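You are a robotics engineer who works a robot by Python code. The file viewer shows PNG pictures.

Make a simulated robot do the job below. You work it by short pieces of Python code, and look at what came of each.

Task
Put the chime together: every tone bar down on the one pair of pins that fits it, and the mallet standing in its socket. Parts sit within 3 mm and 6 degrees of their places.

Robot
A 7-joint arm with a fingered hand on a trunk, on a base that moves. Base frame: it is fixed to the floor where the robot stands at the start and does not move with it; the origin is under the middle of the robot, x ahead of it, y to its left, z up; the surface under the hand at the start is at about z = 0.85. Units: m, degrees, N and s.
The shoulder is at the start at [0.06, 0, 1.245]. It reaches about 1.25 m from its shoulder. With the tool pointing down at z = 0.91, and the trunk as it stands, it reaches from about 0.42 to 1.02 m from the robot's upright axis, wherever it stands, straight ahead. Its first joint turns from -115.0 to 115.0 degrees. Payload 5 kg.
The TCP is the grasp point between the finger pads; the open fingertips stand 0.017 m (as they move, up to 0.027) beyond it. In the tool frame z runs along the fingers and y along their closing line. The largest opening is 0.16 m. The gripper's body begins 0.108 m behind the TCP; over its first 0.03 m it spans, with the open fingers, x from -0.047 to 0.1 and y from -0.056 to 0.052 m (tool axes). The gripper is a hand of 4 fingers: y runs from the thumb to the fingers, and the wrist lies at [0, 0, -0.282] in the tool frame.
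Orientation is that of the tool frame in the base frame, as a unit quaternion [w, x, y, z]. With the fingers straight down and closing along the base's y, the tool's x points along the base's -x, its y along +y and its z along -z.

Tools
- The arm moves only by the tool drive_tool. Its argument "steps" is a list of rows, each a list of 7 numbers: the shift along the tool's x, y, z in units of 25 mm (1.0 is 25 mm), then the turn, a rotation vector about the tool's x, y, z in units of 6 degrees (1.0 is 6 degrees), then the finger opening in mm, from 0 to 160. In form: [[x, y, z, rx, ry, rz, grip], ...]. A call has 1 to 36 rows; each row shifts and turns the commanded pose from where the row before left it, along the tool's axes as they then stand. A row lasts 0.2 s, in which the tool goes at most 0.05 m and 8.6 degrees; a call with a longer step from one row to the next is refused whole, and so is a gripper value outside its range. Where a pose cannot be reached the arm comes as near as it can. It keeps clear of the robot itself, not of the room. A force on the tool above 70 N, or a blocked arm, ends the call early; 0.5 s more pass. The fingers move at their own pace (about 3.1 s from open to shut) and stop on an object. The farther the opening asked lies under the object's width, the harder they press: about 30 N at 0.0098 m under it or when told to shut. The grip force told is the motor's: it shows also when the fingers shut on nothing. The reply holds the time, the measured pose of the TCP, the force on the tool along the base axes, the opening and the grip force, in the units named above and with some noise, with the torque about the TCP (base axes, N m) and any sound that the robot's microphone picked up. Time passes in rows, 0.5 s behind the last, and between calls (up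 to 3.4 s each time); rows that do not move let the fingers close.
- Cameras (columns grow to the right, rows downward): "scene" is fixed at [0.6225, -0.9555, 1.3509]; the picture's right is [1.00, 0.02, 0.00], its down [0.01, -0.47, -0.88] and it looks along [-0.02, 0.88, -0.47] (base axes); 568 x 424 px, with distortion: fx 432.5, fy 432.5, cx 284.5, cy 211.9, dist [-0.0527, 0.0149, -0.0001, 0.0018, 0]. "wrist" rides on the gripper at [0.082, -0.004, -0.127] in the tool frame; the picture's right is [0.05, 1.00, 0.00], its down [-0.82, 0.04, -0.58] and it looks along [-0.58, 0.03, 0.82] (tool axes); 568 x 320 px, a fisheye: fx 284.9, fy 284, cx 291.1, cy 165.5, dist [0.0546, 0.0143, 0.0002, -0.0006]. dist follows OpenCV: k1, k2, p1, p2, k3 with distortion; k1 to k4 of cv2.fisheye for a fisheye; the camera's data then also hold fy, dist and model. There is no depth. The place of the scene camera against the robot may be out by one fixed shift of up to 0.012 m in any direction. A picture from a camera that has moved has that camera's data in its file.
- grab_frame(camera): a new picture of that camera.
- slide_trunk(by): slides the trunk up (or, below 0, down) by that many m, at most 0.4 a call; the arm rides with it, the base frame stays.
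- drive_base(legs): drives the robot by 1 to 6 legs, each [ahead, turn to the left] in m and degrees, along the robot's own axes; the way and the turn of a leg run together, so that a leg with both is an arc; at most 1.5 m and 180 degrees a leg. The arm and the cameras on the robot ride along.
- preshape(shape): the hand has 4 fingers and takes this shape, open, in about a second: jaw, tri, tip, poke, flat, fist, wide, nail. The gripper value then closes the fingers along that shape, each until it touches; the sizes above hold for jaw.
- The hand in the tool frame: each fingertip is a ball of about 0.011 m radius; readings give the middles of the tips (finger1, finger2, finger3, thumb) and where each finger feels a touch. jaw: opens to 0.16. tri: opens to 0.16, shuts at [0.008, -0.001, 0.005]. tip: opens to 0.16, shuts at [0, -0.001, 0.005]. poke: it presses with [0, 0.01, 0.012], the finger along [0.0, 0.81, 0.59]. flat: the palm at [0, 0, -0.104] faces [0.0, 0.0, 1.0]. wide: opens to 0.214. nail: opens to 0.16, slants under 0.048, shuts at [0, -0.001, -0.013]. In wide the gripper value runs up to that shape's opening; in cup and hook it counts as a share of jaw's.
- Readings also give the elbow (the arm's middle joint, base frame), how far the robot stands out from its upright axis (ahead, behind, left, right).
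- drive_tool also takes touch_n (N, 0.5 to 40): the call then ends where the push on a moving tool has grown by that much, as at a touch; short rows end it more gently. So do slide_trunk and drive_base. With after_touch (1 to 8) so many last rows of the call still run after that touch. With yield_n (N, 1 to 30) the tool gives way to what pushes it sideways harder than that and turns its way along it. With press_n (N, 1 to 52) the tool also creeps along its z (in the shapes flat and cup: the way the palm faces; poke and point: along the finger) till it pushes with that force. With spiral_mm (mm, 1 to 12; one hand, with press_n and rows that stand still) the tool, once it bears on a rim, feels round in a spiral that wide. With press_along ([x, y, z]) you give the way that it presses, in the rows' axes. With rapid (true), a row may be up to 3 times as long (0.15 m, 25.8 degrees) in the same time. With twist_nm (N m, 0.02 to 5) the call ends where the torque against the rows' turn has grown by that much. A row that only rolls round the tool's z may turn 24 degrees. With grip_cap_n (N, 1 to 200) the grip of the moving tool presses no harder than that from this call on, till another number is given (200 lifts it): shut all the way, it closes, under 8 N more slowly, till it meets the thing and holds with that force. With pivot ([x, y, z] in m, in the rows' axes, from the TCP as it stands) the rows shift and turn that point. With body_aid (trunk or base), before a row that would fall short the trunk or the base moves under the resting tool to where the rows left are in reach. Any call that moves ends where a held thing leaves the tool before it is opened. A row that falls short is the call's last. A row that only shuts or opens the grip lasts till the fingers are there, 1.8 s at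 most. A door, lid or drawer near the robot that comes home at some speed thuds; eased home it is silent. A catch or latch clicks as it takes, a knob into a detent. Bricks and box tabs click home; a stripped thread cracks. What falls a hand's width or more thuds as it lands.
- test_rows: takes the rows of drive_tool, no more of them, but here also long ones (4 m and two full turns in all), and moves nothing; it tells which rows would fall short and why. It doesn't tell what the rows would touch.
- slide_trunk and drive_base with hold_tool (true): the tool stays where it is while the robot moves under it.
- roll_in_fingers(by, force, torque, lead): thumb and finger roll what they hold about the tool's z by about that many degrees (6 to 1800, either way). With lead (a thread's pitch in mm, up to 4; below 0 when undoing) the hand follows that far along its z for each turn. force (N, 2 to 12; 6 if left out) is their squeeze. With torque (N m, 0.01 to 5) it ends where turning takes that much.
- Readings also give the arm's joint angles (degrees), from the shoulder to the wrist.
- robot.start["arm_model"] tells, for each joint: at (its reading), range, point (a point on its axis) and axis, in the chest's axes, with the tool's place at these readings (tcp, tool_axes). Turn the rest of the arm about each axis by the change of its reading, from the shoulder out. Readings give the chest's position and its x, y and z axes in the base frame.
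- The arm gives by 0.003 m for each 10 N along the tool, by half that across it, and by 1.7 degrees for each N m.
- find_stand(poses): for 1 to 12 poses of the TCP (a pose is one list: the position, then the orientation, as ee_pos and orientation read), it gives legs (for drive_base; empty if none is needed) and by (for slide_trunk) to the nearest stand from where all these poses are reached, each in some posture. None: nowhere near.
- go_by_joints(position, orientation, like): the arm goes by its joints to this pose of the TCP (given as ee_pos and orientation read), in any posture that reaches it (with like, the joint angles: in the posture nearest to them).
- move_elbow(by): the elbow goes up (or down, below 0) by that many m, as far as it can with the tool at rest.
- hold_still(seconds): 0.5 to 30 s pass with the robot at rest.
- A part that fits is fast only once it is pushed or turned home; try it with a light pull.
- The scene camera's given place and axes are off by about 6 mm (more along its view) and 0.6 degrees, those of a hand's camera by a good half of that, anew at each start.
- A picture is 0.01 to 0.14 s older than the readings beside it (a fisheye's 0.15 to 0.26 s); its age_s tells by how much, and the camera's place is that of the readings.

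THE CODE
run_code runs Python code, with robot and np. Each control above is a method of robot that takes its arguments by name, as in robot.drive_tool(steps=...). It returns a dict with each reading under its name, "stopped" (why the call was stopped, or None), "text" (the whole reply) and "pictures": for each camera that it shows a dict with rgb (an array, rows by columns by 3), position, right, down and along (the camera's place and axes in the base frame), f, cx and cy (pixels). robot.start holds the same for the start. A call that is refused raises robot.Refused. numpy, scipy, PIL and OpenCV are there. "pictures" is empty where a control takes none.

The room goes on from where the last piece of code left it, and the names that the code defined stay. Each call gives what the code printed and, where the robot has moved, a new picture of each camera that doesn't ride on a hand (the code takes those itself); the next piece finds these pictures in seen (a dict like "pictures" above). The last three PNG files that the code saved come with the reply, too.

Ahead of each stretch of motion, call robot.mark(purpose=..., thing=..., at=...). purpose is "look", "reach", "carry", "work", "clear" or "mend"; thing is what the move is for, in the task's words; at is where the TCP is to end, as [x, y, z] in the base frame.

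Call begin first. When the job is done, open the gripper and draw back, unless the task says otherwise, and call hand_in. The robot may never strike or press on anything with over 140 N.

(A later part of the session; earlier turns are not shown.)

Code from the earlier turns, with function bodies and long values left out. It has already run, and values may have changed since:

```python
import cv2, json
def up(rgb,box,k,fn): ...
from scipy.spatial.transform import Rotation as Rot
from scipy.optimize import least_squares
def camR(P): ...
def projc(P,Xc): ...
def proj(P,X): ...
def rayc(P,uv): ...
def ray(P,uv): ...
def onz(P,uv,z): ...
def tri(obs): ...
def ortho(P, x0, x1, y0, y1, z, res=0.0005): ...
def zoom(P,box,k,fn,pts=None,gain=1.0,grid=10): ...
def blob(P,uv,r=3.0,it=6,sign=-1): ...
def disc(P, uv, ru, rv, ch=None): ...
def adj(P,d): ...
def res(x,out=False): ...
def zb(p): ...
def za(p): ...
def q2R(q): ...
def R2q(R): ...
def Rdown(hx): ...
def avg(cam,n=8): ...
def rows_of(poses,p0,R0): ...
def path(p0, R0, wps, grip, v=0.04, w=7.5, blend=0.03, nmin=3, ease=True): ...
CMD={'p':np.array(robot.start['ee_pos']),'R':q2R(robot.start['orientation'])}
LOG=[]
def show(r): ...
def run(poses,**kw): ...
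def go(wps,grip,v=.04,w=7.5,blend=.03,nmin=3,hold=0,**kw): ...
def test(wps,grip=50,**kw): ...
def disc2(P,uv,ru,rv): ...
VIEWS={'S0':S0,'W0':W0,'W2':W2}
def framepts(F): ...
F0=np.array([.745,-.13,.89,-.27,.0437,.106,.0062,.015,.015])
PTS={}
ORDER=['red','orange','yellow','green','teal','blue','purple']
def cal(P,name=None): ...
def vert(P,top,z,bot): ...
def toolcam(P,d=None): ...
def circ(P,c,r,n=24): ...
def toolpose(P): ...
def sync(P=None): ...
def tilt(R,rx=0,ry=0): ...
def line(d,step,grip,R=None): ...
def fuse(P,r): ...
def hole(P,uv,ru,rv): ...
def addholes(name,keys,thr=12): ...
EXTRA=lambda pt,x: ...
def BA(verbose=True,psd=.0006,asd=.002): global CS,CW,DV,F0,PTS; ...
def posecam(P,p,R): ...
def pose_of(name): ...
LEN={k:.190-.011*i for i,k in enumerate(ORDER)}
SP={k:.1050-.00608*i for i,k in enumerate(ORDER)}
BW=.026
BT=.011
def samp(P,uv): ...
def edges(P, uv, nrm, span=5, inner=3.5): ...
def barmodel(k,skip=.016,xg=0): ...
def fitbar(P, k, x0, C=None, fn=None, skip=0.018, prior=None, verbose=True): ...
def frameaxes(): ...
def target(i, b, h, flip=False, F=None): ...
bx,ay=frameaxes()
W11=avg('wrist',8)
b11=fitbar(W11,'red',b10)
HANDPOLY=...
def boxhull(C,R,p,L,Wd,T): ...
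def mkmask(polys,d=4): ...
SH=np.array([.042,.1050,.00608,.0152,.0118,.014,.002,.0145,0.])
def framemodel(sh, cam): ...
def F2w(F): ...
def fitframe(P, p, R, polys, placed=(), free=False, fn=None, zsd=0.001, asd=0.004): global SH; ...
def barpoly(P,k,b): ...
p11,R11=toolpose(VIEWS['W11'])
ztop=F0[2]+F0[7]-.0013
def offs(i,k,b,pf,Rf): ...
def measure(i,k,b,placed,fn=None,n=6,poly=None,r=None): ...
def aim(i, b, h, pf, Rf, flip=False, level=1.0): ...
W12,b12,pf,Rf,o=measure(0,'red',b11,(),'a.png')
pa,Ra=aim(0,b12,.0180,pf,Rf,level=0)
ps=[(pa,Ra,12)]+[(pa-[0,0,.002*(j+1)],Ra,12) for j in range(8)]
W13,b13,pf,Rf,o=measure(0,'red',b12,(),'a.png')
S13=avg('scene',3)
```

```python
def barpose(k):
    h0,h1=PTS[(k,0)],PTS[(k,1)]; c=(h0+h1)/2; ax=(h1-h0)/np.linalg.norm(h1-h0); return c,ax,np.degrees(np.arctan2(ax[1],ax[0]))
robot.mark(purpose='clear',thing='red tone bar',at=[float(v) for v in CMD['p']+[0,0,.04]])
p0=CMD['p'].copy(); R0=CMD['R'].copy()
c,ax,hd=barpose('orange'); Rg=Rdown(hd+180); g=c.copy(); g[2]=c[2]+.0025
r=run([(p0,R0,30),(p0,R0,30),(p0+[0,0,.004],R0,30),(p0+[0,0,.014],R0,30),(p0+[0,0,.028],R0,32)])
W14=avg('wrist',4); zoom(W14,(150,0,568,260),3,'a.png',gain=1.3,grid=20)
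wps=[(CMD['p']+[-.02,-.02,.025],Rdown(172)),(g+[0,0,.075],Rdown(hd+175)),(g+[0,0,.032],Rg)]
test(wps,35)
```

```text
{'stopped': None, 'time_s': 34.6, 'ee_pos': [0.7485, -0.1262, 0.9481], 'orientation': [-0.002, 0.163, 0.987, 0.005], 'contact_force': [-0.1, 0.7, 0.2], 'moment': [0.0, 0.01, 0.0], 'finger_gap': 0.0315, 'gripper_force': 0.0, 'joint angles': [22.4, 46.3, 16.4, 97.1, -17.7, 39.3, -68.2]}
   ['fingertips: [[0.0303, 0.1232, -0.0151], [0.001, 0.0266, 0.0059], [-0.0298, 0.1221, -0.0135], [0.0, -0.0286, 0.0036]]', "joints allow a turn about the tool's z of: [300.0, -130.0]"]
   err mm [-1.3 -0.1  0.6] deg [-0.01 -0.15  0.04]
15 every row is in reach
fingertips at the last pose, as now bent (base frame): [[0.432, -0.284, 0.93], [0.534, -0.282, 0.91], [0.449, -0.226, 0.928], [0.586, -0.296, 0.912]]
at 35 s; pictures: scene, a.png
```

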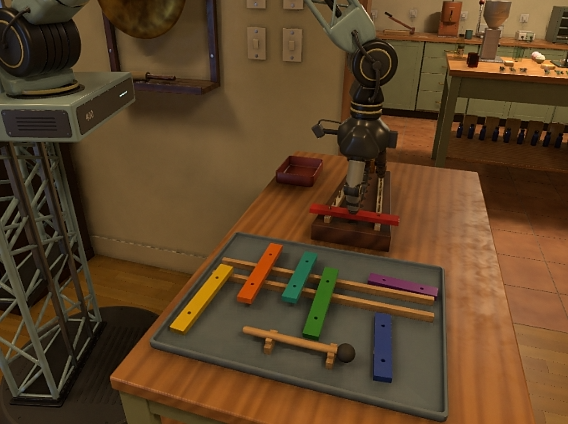

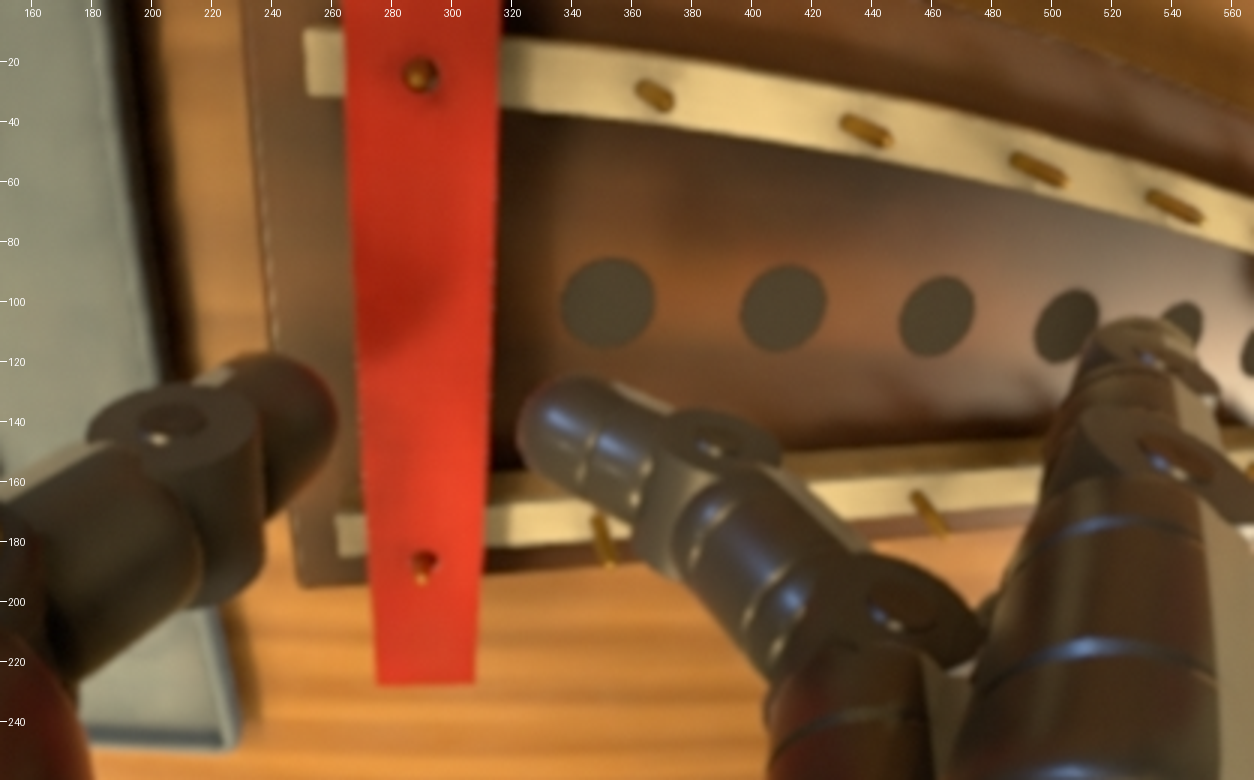

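```python
Q=fuse(W14,LOG[-1]); p,R=toolpose(Q)
RF,pF=F2w(F0); b0=np.r_[R.T@(pF+[0,0,BT]-p),Rot.from_matrix(R.T@Rdown(np.degrees(F0[3])+180)).as_rotvec()]
bb=fitbar(W14,'red',b0,skip=0); pf,Rf=fitframe(W14,p,R,HANDPOLY,(0,)); offs(0,'red',bb,pf,Rf)
Rg=tilt(Rdown(hd+180),-2); g=c+[0,0,.0033]
wps=[(CMD['p']+[-.02,-.02,.025],Rdown(172)),(g+[0,0,.075],tilt(Rdown(hd+175),-2)),(g+[0,0,.028],Rg)]
robot.mark(purpose='reach',thing='orange tone bar',at=[float(v) for v in g])
r=go(wps,35)
def seebar(k,c,hdx,fn='a.png',slope=0,skip=.02):
    P=avg('wrist',5); p,R=toolpose(fuse(P,LOG[-1])); RB=tilt(Rdown(hdx),0,slope)
    b0=np.r_[R.T@(c-p),Rot.from_matrix(R.T@RB).as_rotvec()]
    b=fitbar(P,k,b0,fn=fn,skip=skip,prior=np.array([.005,.005,.0015,.005,.005,.05])); print('expected',(b0[:3]*1e3).round(2),np.degrees(b0[3:]).round(2)); return P,b,p,R
W15,b,p,R=seebar('orange',c,hd+180)
```

```text
red pos mm [ 3.19 -0.74 26.57] rot deg [ 0.18  0.44 -3.26] bias [-0.19  0.25  0.  ] n 142 med 0.199 [0.29, 0.18, 0.6, 0.58]
frame fit: shift mm [ 0.87  0.25 -1.62] turn deg [-0.   -0.18 -0.04] sd [0.06 0.07 0.17] [0.05 0.09 0.02] n [(59, -0.08, 0.17), (25, 0.14, 0.15), (40, -0.06, 0.11), (16, -0.28, 0.43), (41, 0.09, 0.1), (41, -0.18, 0.22)]
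hole mouths from pins (along bar, across, height) near [-0.16  0.91  0.78] far [-0.09  0.76 -0.23] roll 0.38
{'stopped': None, 'time_s': 38.2, 'ee_pos': [0.5589, -0.2879, 0.9113], 'orientation': [-0.009, -0.602, 0.799, 0.015], 'contact_force': [-0.6, -0.4, 0.4], 'moment': [-0.01, 0.01, 0.01], 'finger_gap': 0.0351, 'gripper_force': 0.1, 'joint angles': [57.2, 46.4, 34.2, 115.2, -46.0, 35.0, -155.0]}
   ['fingertips: [[0.0303, 0.1251, -0.0154], [0.0, 0.0284, 0.0067], [-0.0298, 0.1221, -0.0135], [0.0002, -0.0304, 0.004]]', "joints allow a turn about the tool's z of: [360.0, -30.0]"]
   err mm [-1.1  0.6 -1.7] deg [ 0.2  -0.07 -0.19]
orange pos mm [-1.31  0.16 29.5 ] rot deg [ 1.9   0.65 -0.29] bias [0.45 0.58 0.04] n 114 med 0.099 [0.13, 0.08, 0.17, 0.21]
expected [ 0.37 -1.28 30.66] [ 1.87  0.18 -0.13]
at 38 s; pictures: scene, a.png
```

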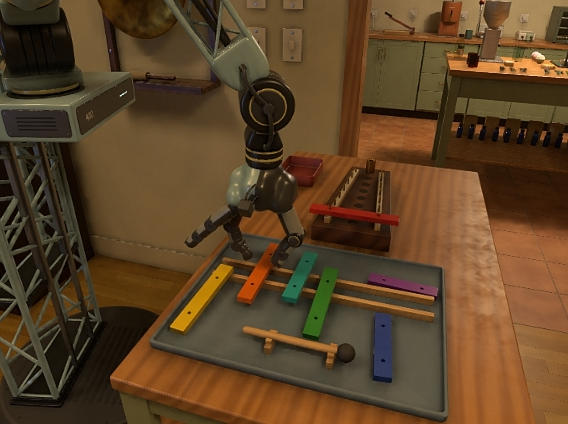

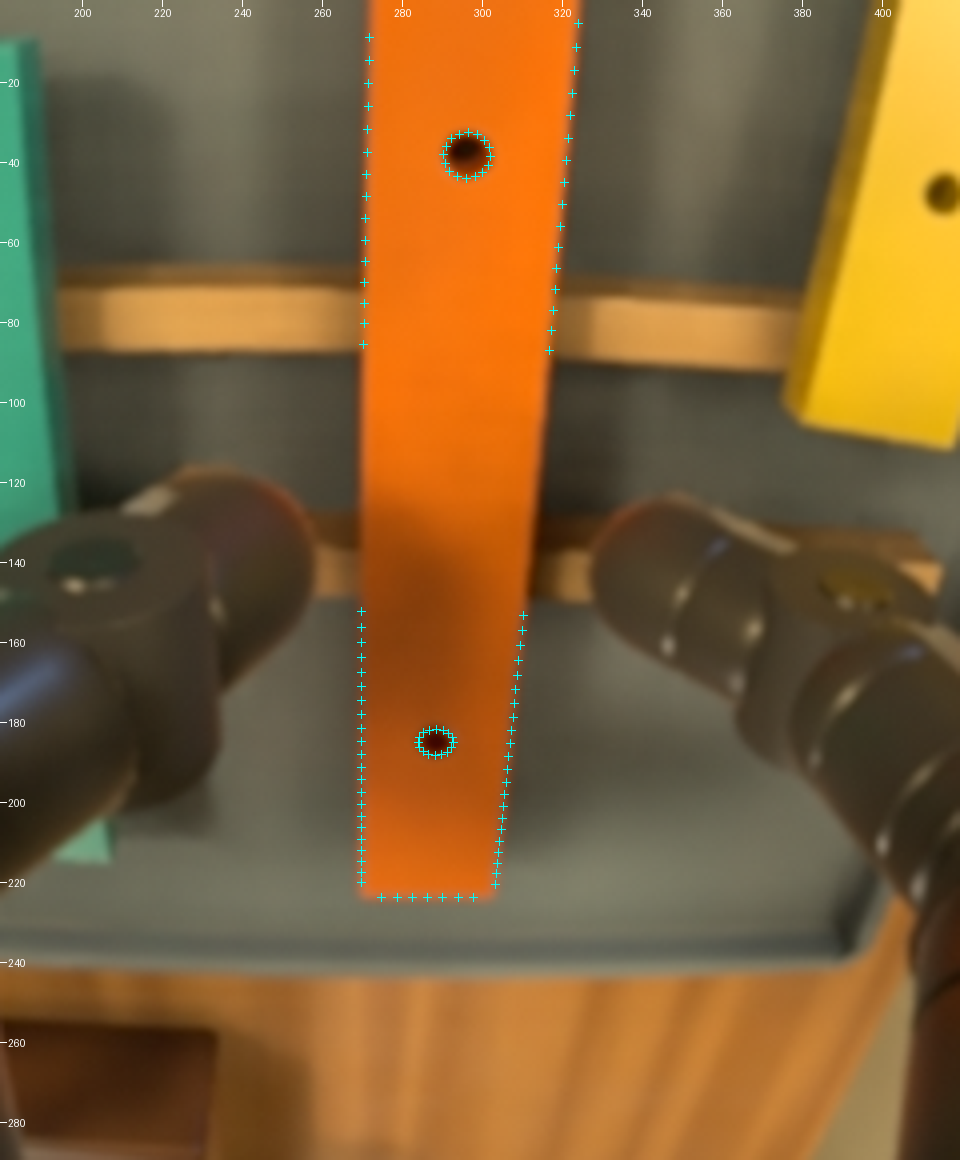

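```python
def grasp_delta(b,want,yaw=True):
    # commanded pose after which the bar's top centre is at `want` in the tool
    Rn=CMD['R']@Rot.from_rotvec([0,0,b[5] if yaw else 0]).as_matrix()
    return CMD['p']+CMD['R']@b[:3]-Rn@np.array(want),Rn
pg,Rg=grasp_delta(b,[-.0004,-.0006,.0027]); print(pg,g)
ps=path(CMD['p'],CMD['R'],[(pg+[0,0,.012],Rg),(pg,Rg)],35,v=.008,blend=.004)
ps+=[(pg,Rg,35)]+[(pg,Rg,12)]*2
r=run(ps,grip_cap_n=20)
W16=avg('wrist',5); b16=fitbar(W16,'orange',np.r_[-.0004,-.0006,.0027,b[3],b[4],0],fn='a.png')
S16=avg('scene',3); zoom(S16,(170,200,330,320),8,'c.png',gain=1.6)
```

```text
[ 0.5586 -0.2872  0.8862] [ 0.56   -0.2885  0.885 ]
{'stopped': None, 'time_s': 41.0, 'ee_pos': [0.5584, -0.2879, 0.8857], 'orientation': [-0.01, -0.605, 0.796, 0.015], 'contact_force': [-0.4, 0.0, 0.4], 'moment': [0.01, 0.01, 0.01], 'finger_gap': 0.0201, 'gripper_force': 20.0, 'joint angles': [55.5, 48.6, 31.9, 114.9, -48.2, 32.8, -153.5]}
   ['mean force: [-0.18, -0.1, -0.05]', 'fingertips: [[0.0302, 0.1073, -0.0016], [-0.0004, 0.0198, 0.0056], [-0.0306, 0.1078, -0.0024], [0.0006, -0.0231, 0.0041]]', 'touch: [-, [0.0005, 0.0121, 0.0064], -, [0.0002, -0.0137, 0.0041]]', "joints allow a turn about the tool's z of: [360.0, -30.0]"]
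   err mm [-0.2 -0.7 -0.5] deg [0.13 0.03 0.01]
orange pos mm [-0.74  0.23  3.36] rot deg [2.43 0.21 0.15] bias [0.33 0.49 0.2 ] n 119 med 0.075 [0.12, 0.04, 0.07, 0.1]
at 41 s; pictures: scene, a.png, c.png
```

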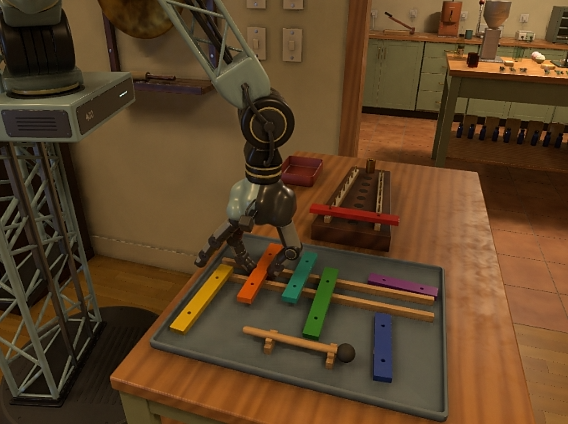

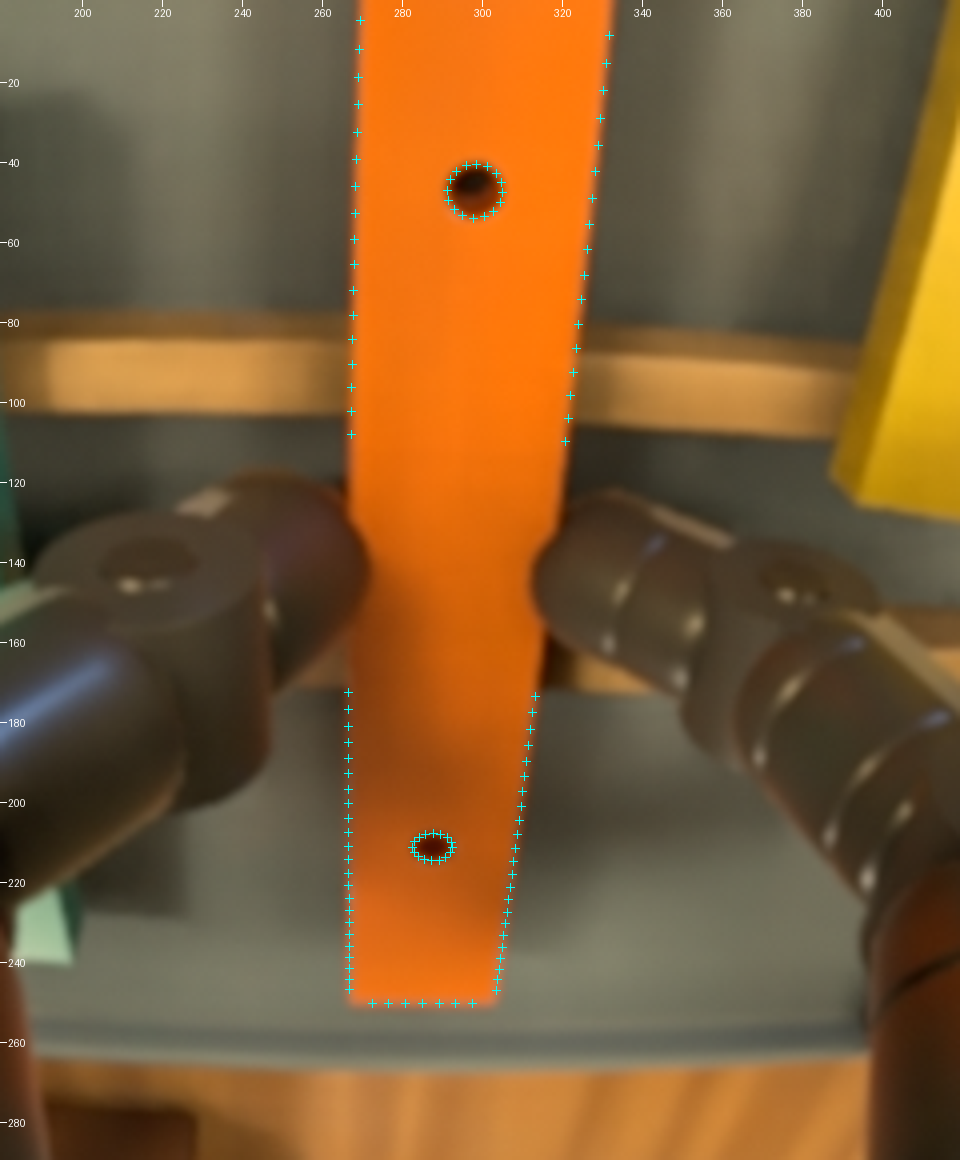

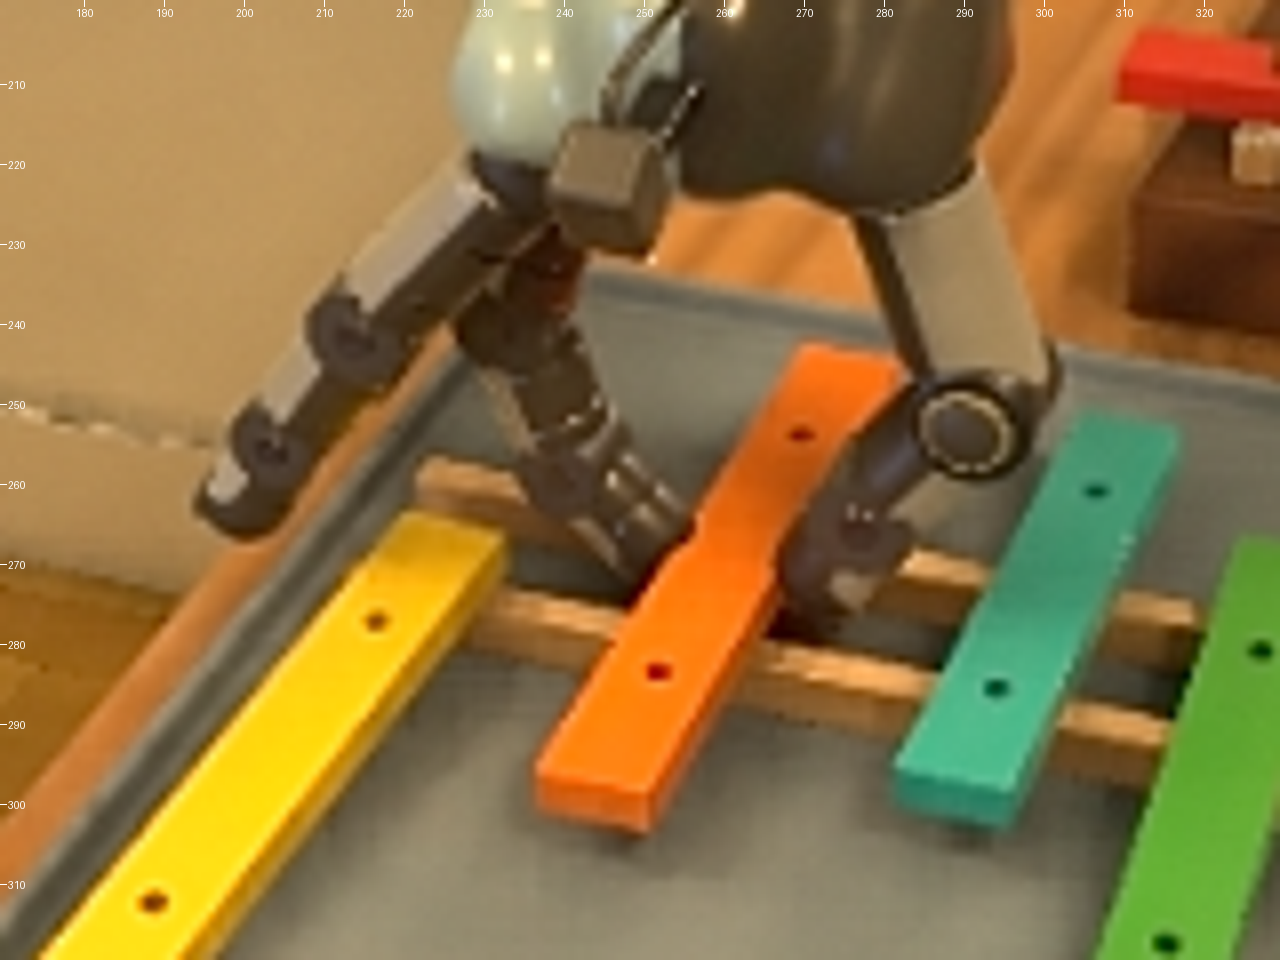

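```python
pt,Rt=target(1,b16,.0215)
robot.mark(purpose='carry',thing='orange tone bar',at=[float(v) for v in pt])
r=go([(CMD['p']+[0,0,.028],CMD['R'])],12,v=.009)
W17=avg('wrist',5); b17=fitbar(W17,'orange',b16,fn='a.png')
```

```text
{'stopped': None, 'time_s': 42.8, 'ee_pos': [0.5583, -0.2864, 0.9149], 'orientation': [-0.01, -0.605, 0.796, 0.015], 'contact_force': [0.9, -0.2, -1.2], 'moment': [-0.02, 0.0, 0.0], 'finger_gap': 0.02, 'gripper_force': 20.4, 'joint angles': [57.2, 46.2, 34.3, 115.5, -46.0, 35.0, -155.2]}
   ['fingertips: [[0.0299, 0.0954, 0.004], [-0.0004, 0.0198, 0.0056], [-0.0297, 0.101, 0.0031], [0.0006, -0.0231, 0.0041]]', 'touch: [-, [0.0001, 0.0115, 0.0065], -, [0.0002, -0.0149, 0.0042]]', "joints allow a turn about the tool's z of: [360.0, -30.0]"]
   err mm [-0.3  0.8  0.7] deg [0.13 0.03 0.01]
orange pos mm [-0.54  0.22  3.09] rot deg [2.48 0.28 0.12] bias [ 0.18  0.48 -0.02] n 119 med 0.102 [0.18, 0.09, 0.09, 0.12]
at 43 s; pictures: scene, a.png
```

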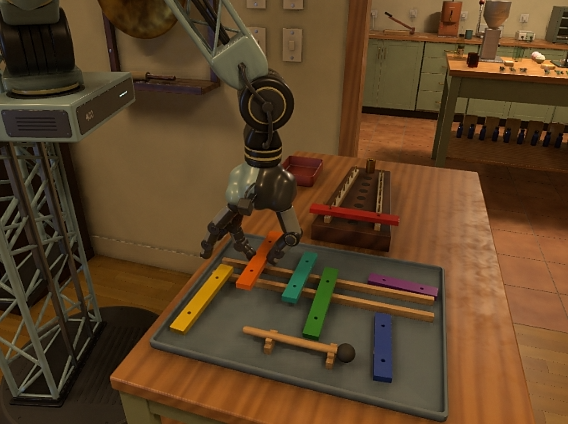

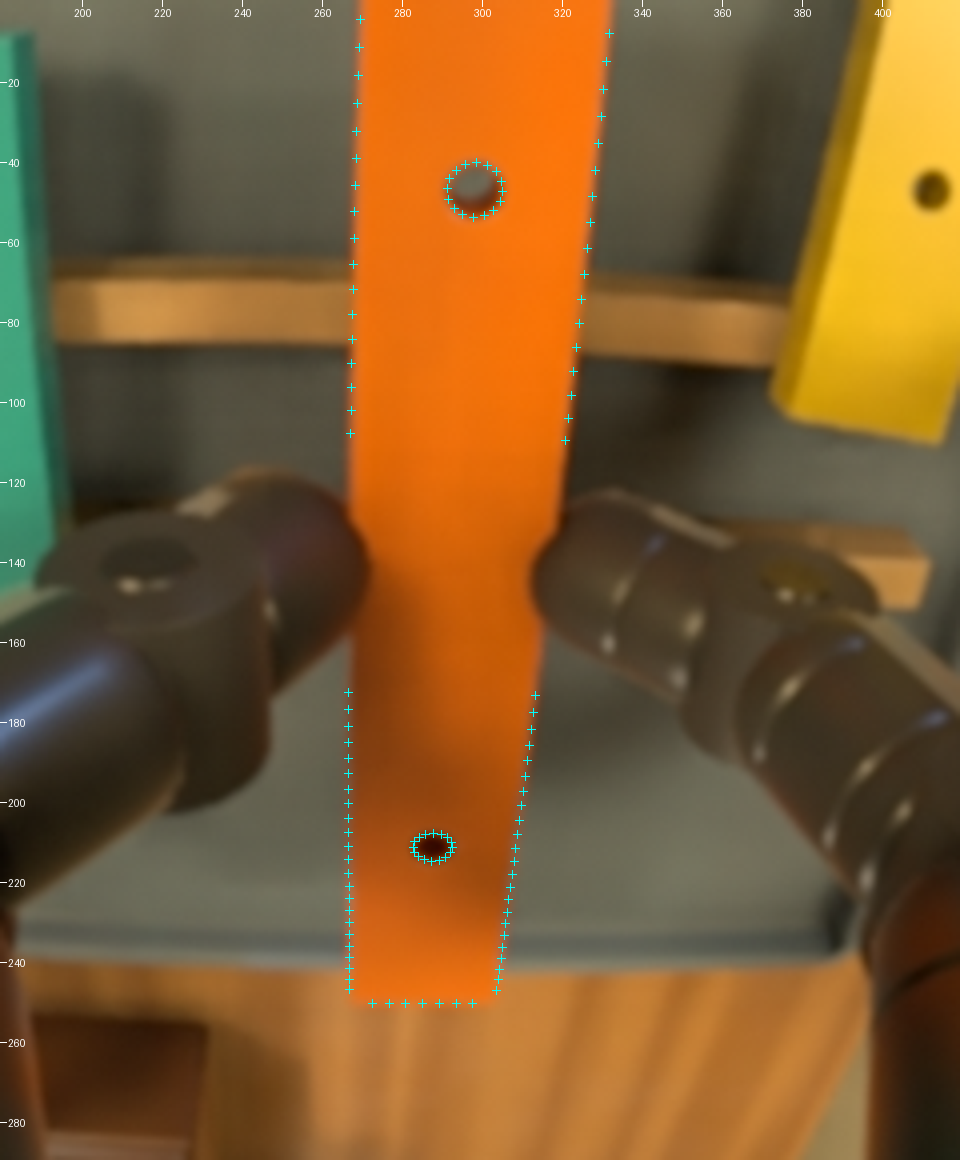

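```python
def slerp(Ra,Rb,t): return Ra@Rot.from_rotvec(Rot.from_matrix(Ra.T@Rb).as_rotvec()*t).as_matrix()
def carry(i,b,h=.023,flip=False,zt=.968,lift=0.,v=.035,w=7,grip=12):
    pt,Rt=target(i,b,h,flip); p0=CMD['p']; R0=CMD['R']; wps=[]
    if lift: wps.append((p0+[0,0,lift],R0))
    a=p0+(pt-p0)*.2; a[2]=zt-.008; wps.append((a,slerp(R0,Rt,.18)))
    a=p0+(pt-p0)*.94; a[2]=zt; wps.append((a,slerp(R0,Rt,.97)))
    wps.append((pt,Rt)); return go(wps,grip,v=v,w=w,blend=.02,hold=1)
r=carry(1,b17)
W18,b18,pf,Rf,o=measure(1,'orange',b17,(0,),'a.png')
```

```text
{'stopped': None, 'time_s': 46.6, 'ee_pos': [0.7548, -0.0864, 0.9452], 'orientation': [0.007, 0.132, 0.991, 0.021], 'contact_force': [0.1, 0.4, -1.8], 'moment': [0.0, 0.02, -0.04], 'finger_gap': 0.02, 'gripper_force': 20.5, 'joint angles': [20.8, 46.5, 17.7, 97.7, -17.1, 37.7, -69.7]}
   ['fingertips: [[0.0299, 0.0954, 0.004], [-0.0004, 0.0198, 0.0056], [-0.0297, 0.101, 0.0031], [0.0006, -0.0231, 0.0041]]', 'touch: [-, [0.0002, 0.0119, 0.0061], -, [-0.0003, -0.0138, 0.0038]]', "joints allow a turn about the tool's z of: [300.0, -130.0]"]
   err mm [-2.  -0.2  0. ] deg [-0.04 -0.19  0.17]
orange pos mm [-0.41  0.19  2.63] rot deg [3.06 0.59 0.09] bias [ 0.25  0.53 -0.  ] n 119 med 0.144 [0.25, 0.14, 0.26, 0.2]
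frame fit: shift mm [ 1.74  0.53 -0.86] turn deg [-0.12 -0.14  0.12] sd [0.06 0.06 0.18] [0.05 0.09 0.02] n [(48, -0.1, 0.11), (31, 0.13, 0.16), (43, 0.02, 0.08), (15, -0.06, 0.18), (43, 0.09, 0.16), (44, -0.28, 0.3)]
hole mouths from pins (along bar, across, height) near [-0.31 -0.28 23.14] far [-0.25  0.39 23.02] roll -0.74
at 47 s; pictures: scene, a.png
```

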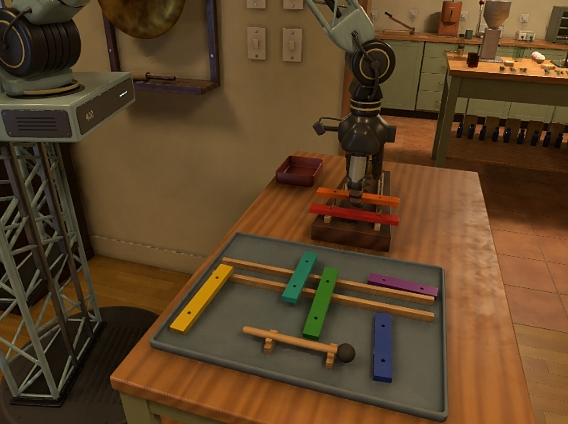

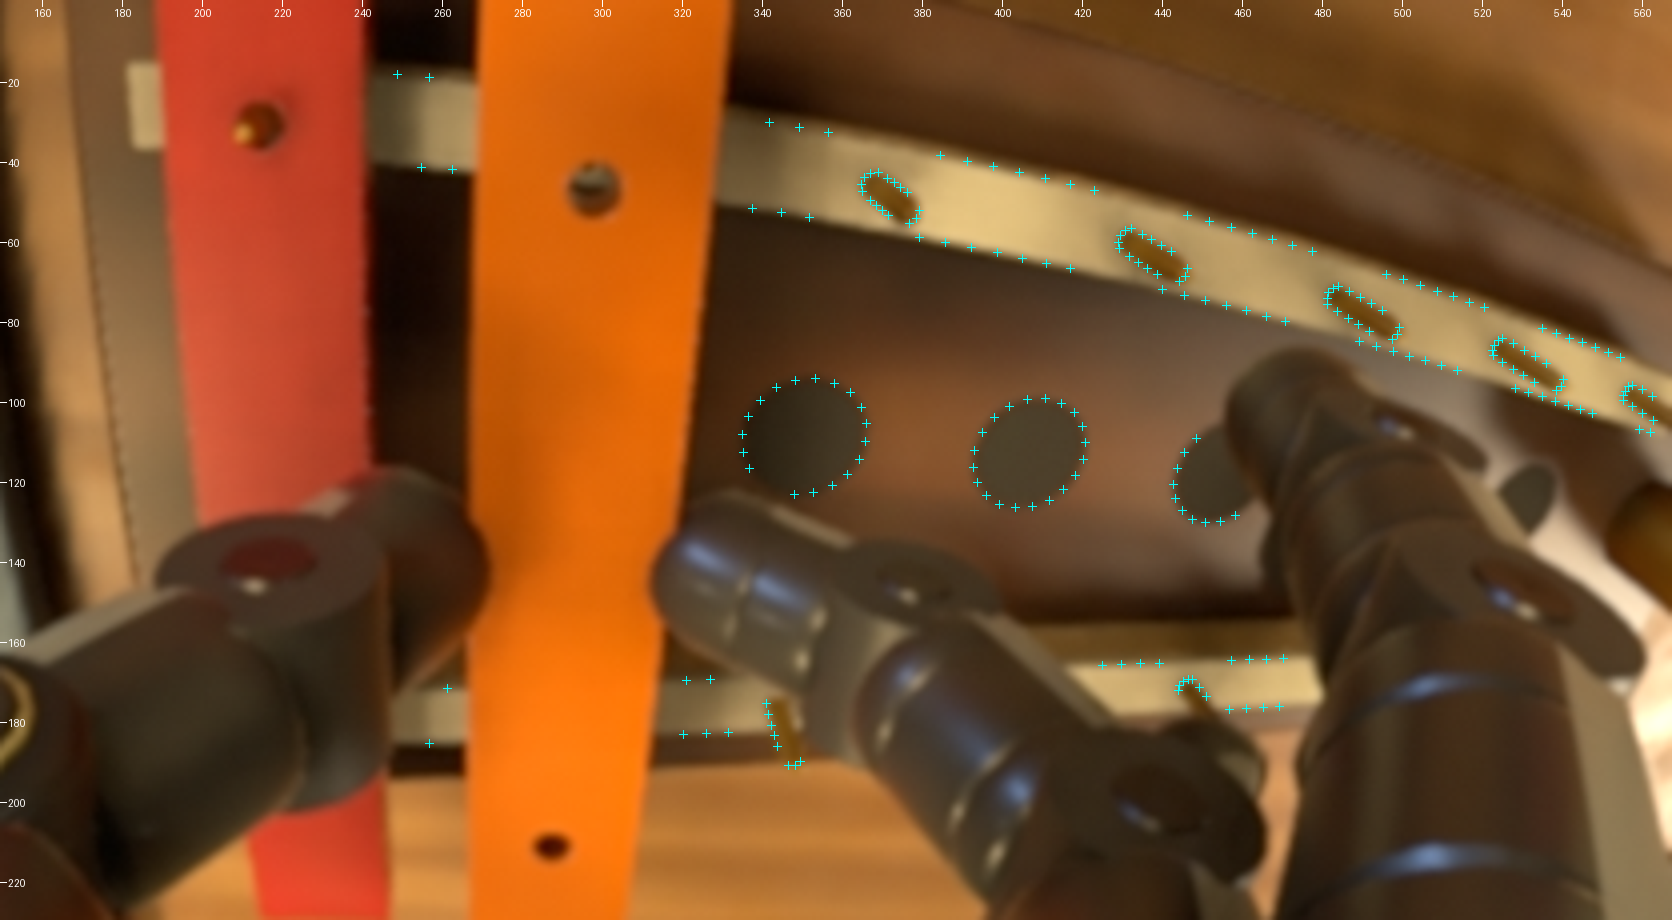

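```python
def lower(i,b,pf,Rf,h0=.018,h1=.006,flip=False,grip=12,level=0,tn=2.5):
    pa,Ra=aim(i,b,h0,pf,Rf,flip,level=level); n=int(round((h0-h1)/.0015))
    return run([(pa,Ra,grip)]+[(pa-[0,0,.0015*(j+1)],Ra,grip) for j in range(n)],touch_n=tn)
r=lower(1,b18,pf,Rf)
W19,b19,pf,Rf,o=measure(1,'orange',b18,(0,),'a.png')
S19=avg('scene',3); zoom(S19,(295,160,425,250),10,'c.png',gain=1.6)
```

```text
aim: shift mm [ 0.26 -0.13 -5.08] turn [ 0.   -0.   -0.39]
{'stopped': "stopped in row 8: the force on the tool changed by as much as was asked; the commanded pose now lies on the row's line, as far along as the tool got", 'time_s': 48.6, 'ee_pos': [0.7563, -0.0856, 0.9337], 'orientation': [0.006, 0.136, 0.991, 0.021], 'contact_force': [0.6, 0.0, -0.9], 'moment': [0.03, 0.01, 0.0], 'finger_gap': 0.0197, 'gripper_force': 19.8, 'joint angles': [20.4, 47.4, 17.3, 97.4, -17.2, 36.9, -69.2]}
   ['fingertips: [[0.0299, 0.0954, 0.004], [0.0001, 0.0197, 0.0073], [-0.0297, 0.101, 0.0031], [0.0006, -0.0231, 0.0041]]', 'touch: [-, [0.0001, 0.0131, 0.006], -, [0.0001, -0.0126, 0.0036]]', "joints allow a turn about the tool's z of: [300.0, -130.0]", "stopped in row 8: the force on the tool changed by as much as was asked; the commanded pose now lies on the row's line, as far along as the tool got"]
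   err mm [-0.7  0.7  5.6] deg [-0.02 -0.07  0.1 ]
orange pos mm [-0.33  0.47  2.32] rot deg [3.96 0.96 0.03] bias [0.31 0.61 0.01] n 119 med 0.139 [0.2, 0.24, 0.18, 0.2]
frame fit: shift mm [ 0.5  -0.63  0.17] turn deg [-0.04 -0.11  0.05] sd [0.06 0.07 0.16] [0.05 0.09 0.02] n [(45, -0.13, 0.17), (24, 0.11, 0.15), (42, -0.01, 0.09), (16, -0.26, 0.26), (41, 0.06, 0.09), (45, -0.3, 0.37)]
hole mouths from pins (along bar, across, height) near [ 0.25 -0.22 12.85] far [ 0.32 -0.36 12.03] roll -1.64
at 49 s; pictures: scene, a.png, c.png
```

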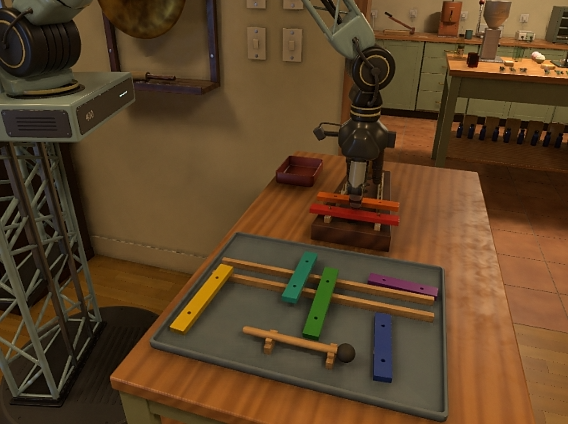

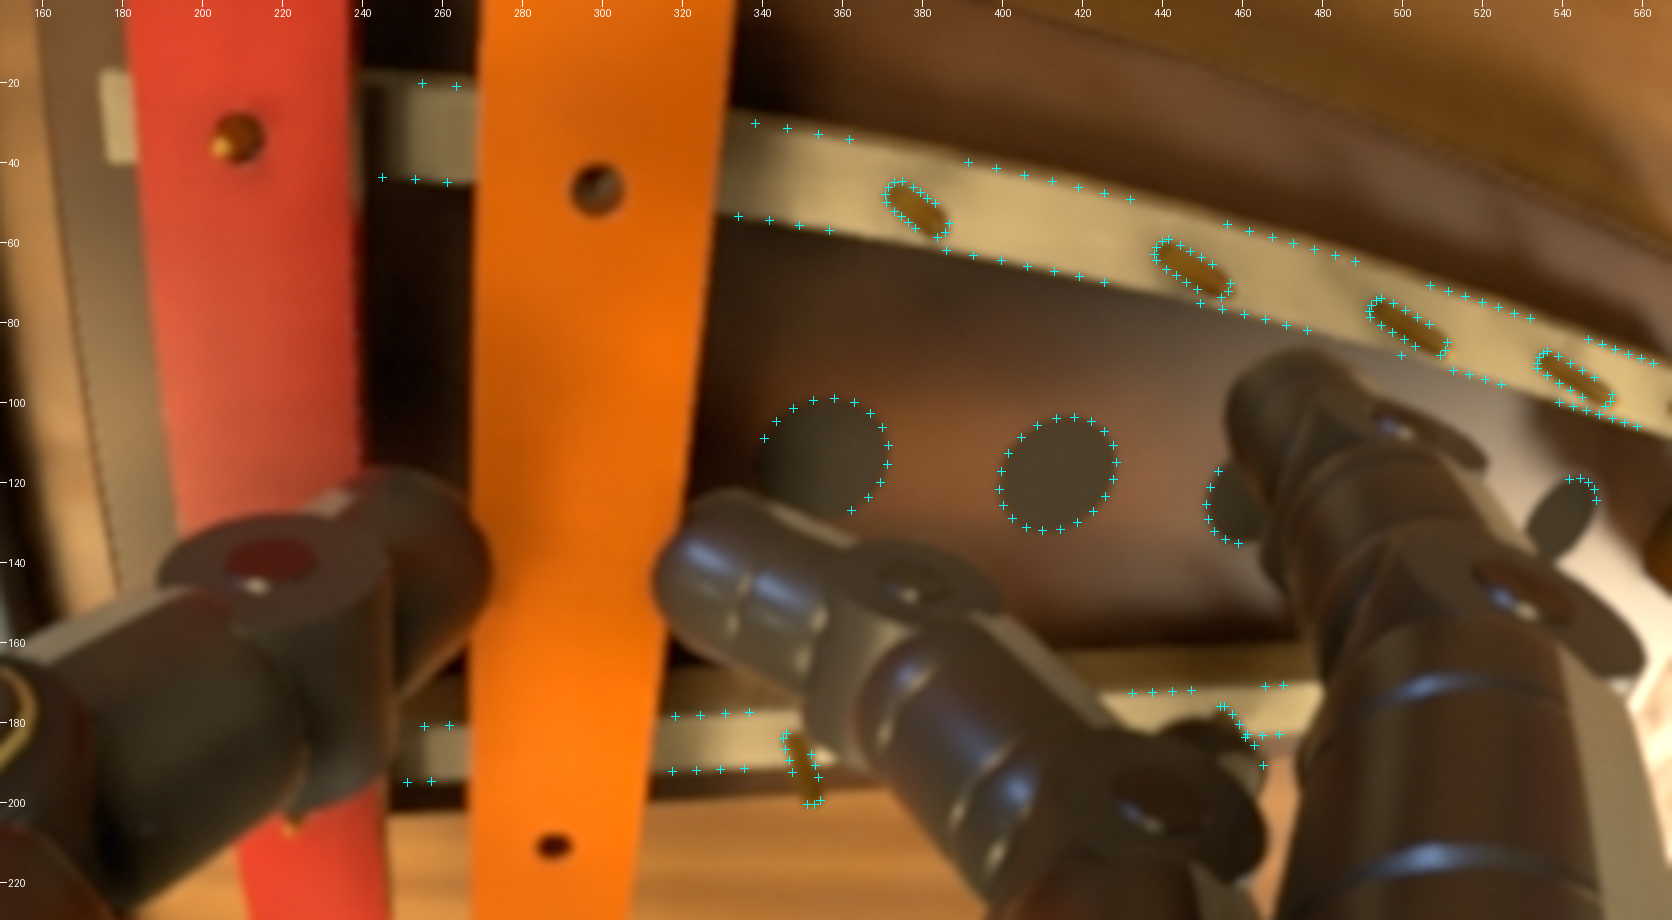

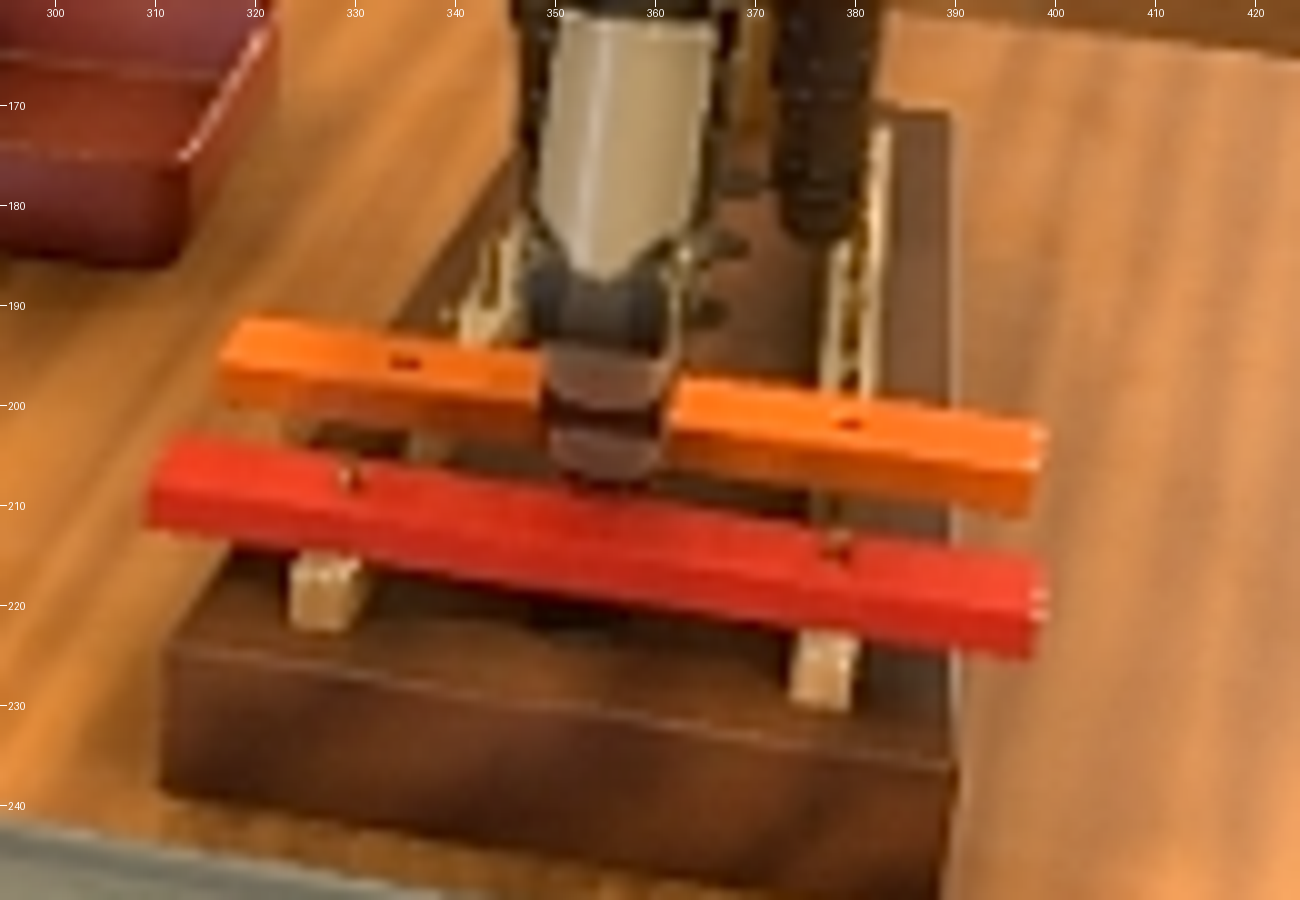

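```python
def release(k,g=29,up=.028):
    p0=CMD['p'].copy(); R0=CMD['R'].copy(); robot.mark(purpose='clear',thing=k+' tone bar',at=[float(v) for v in p0+[0,0,up]])
    return run([(p0,R0,g),(p0+[0,0,.002],R0,g),(p0+[0,0,.008],R0,g),(p0+[0,0,up*.65],R0,g+2),(p0+[0,0,up],R0,g+4)])
def check(i,placed,flip=False,fn='a.png',poly=None):
    P=avg('wrist',4); p,R=toolpose(fuse(P,LOG[-1])); RF,pF=F2w(F0); k=ORDER[i]
    pf,Rf=fitframe(P,p,R,HANDPOLY if poly is None else poly,placed)
    b0=np.r_[Rf.T@(pF+RF@[0,i*SH[0],BT]-pf),Rot.from_matrix(Rf.T@Rdown(np.degrees(F0[3])+(0 if flip else 180))).as_rotvec()]
    bb=fitbar(P,k,b0,skip=0); offs(i,k,bb,pf,Rf); zoom(P,(60,0,520,260),3,fn,gain=1.3,grid=20); return P
r=release('orange'); W20=check(1,(0,1))
S20=avg('scene',3); zoom(S20,(295,160,425,250),10,'c.png',gain=1.6)
```

```text
{'stopped': None, 'time_s': 50.9, 'ee_pos': [0.7567, -0.0865, 0.9616], 'orientation': [0.007, 0.136, 0.991, 0.021], 'contact_force': [0.0, 0.5, 0.0], 'moment': [-0.01, -0.04, -0.01], 'finger_gap': 0.0328, 'gripper_force': 0.1, 'joint angles': [21.1, 45.2, 18.1, 97.6, -16.5, 39.1, -69.7]}
   ['fingertips: [[0.0294, 0.1236, -0.0123], [0.0004, 0.0267, 0.0072], [-0.0303, 0.1233, -0.0137], [-0.0005, -0.0294, 0.004]]', "joints allow a turn about the tool's z of: [300.0, -130.0]"]
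   err mm [ 0.4 -0.9 -0.1] deg [-0.02 -0.11 -0.  ]
frame fit: shift mm [ 0.36 -0.77 -1.88] turn deg [-0.12 -0.3   0.01] sd [0.08 0.08 0.22] [0.06 0.1  0.02] n [(54, -0.15, 0.15), (30, 0.13, 0.13), (48, 0.02, 0.08), (17, -0.0, 0.2), (51, 0.04, 0.13), (48, -0.24, 0.27)]
orange pos mm [ 0.72 -1.08 40.02] rot deg [ 1.94  1.75 -0.02] bias [-0.03  0.    0.02] n 141 med 0.159 [0.28, 0.04, 0.53, 0.51]
hole mouths from pins (along bar, across, height) near [-0.69 -0.29  2.47] far [-0.63 -0.34  0.68] roll 0.46
at 51 s; pictures: scene, a.png, c.png
```

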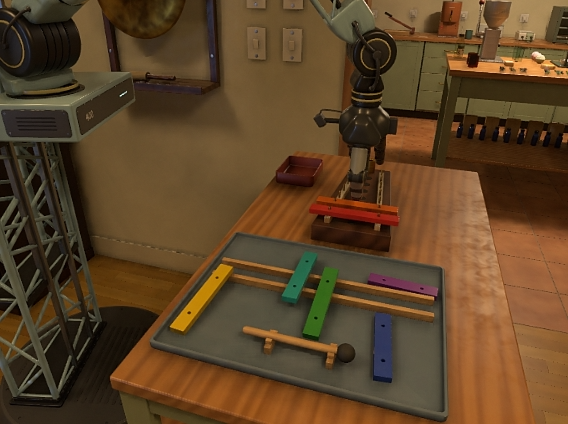

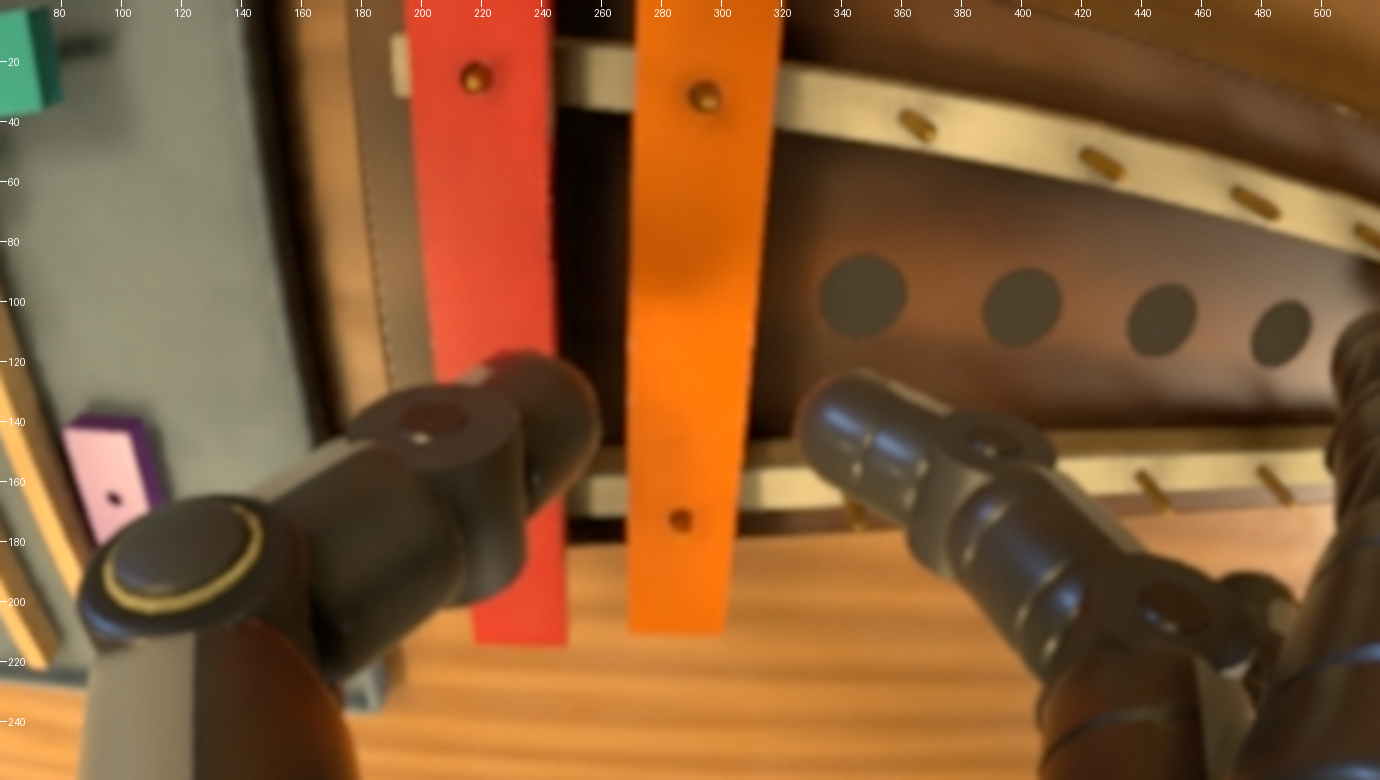

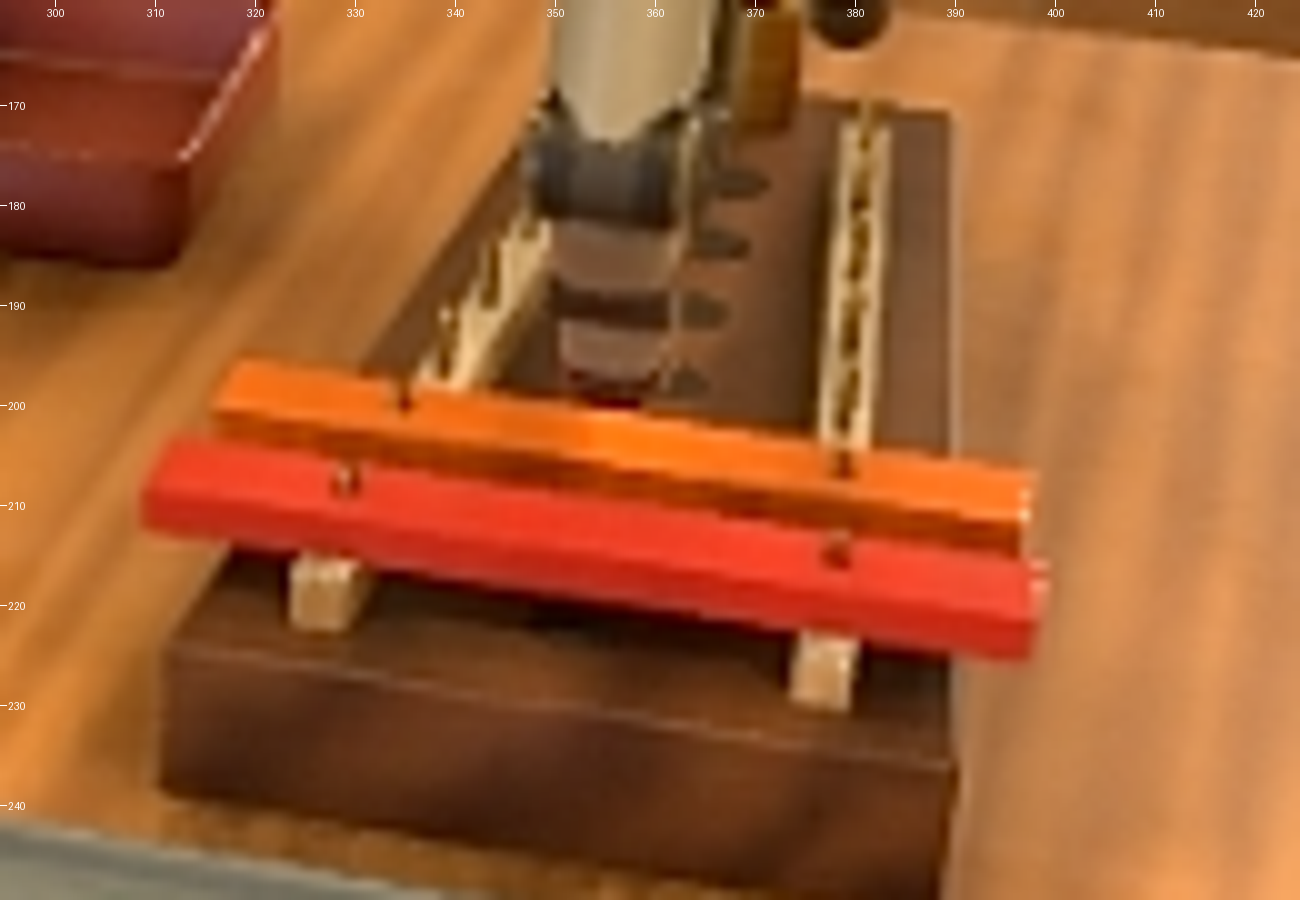

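```python
def barcorners(i):
    RF,pF=F2w(F0); L=LEN[ORDER[i]]; return np.array([[sx*L/2,i*SH[0]+sy*BW/2,z] for sx in(-1,1) for sy in (-1,1) for z in (0,BT)])@RF.T+pF
zoom(S20,(300,180,410,235),14,'c.png',gain=1.5,pts=proj(cal(S20),np.vstack([barcorners(0),barcorners(1)])))
zoom(S20,(140,225,260,360),10,'a.png',gain=1.6)
zoom(W15,(330,0,568,270),5,'b.png',gain=1.5)
```

```text
at 51 s; pictures: c.png, a.png, b.png
```

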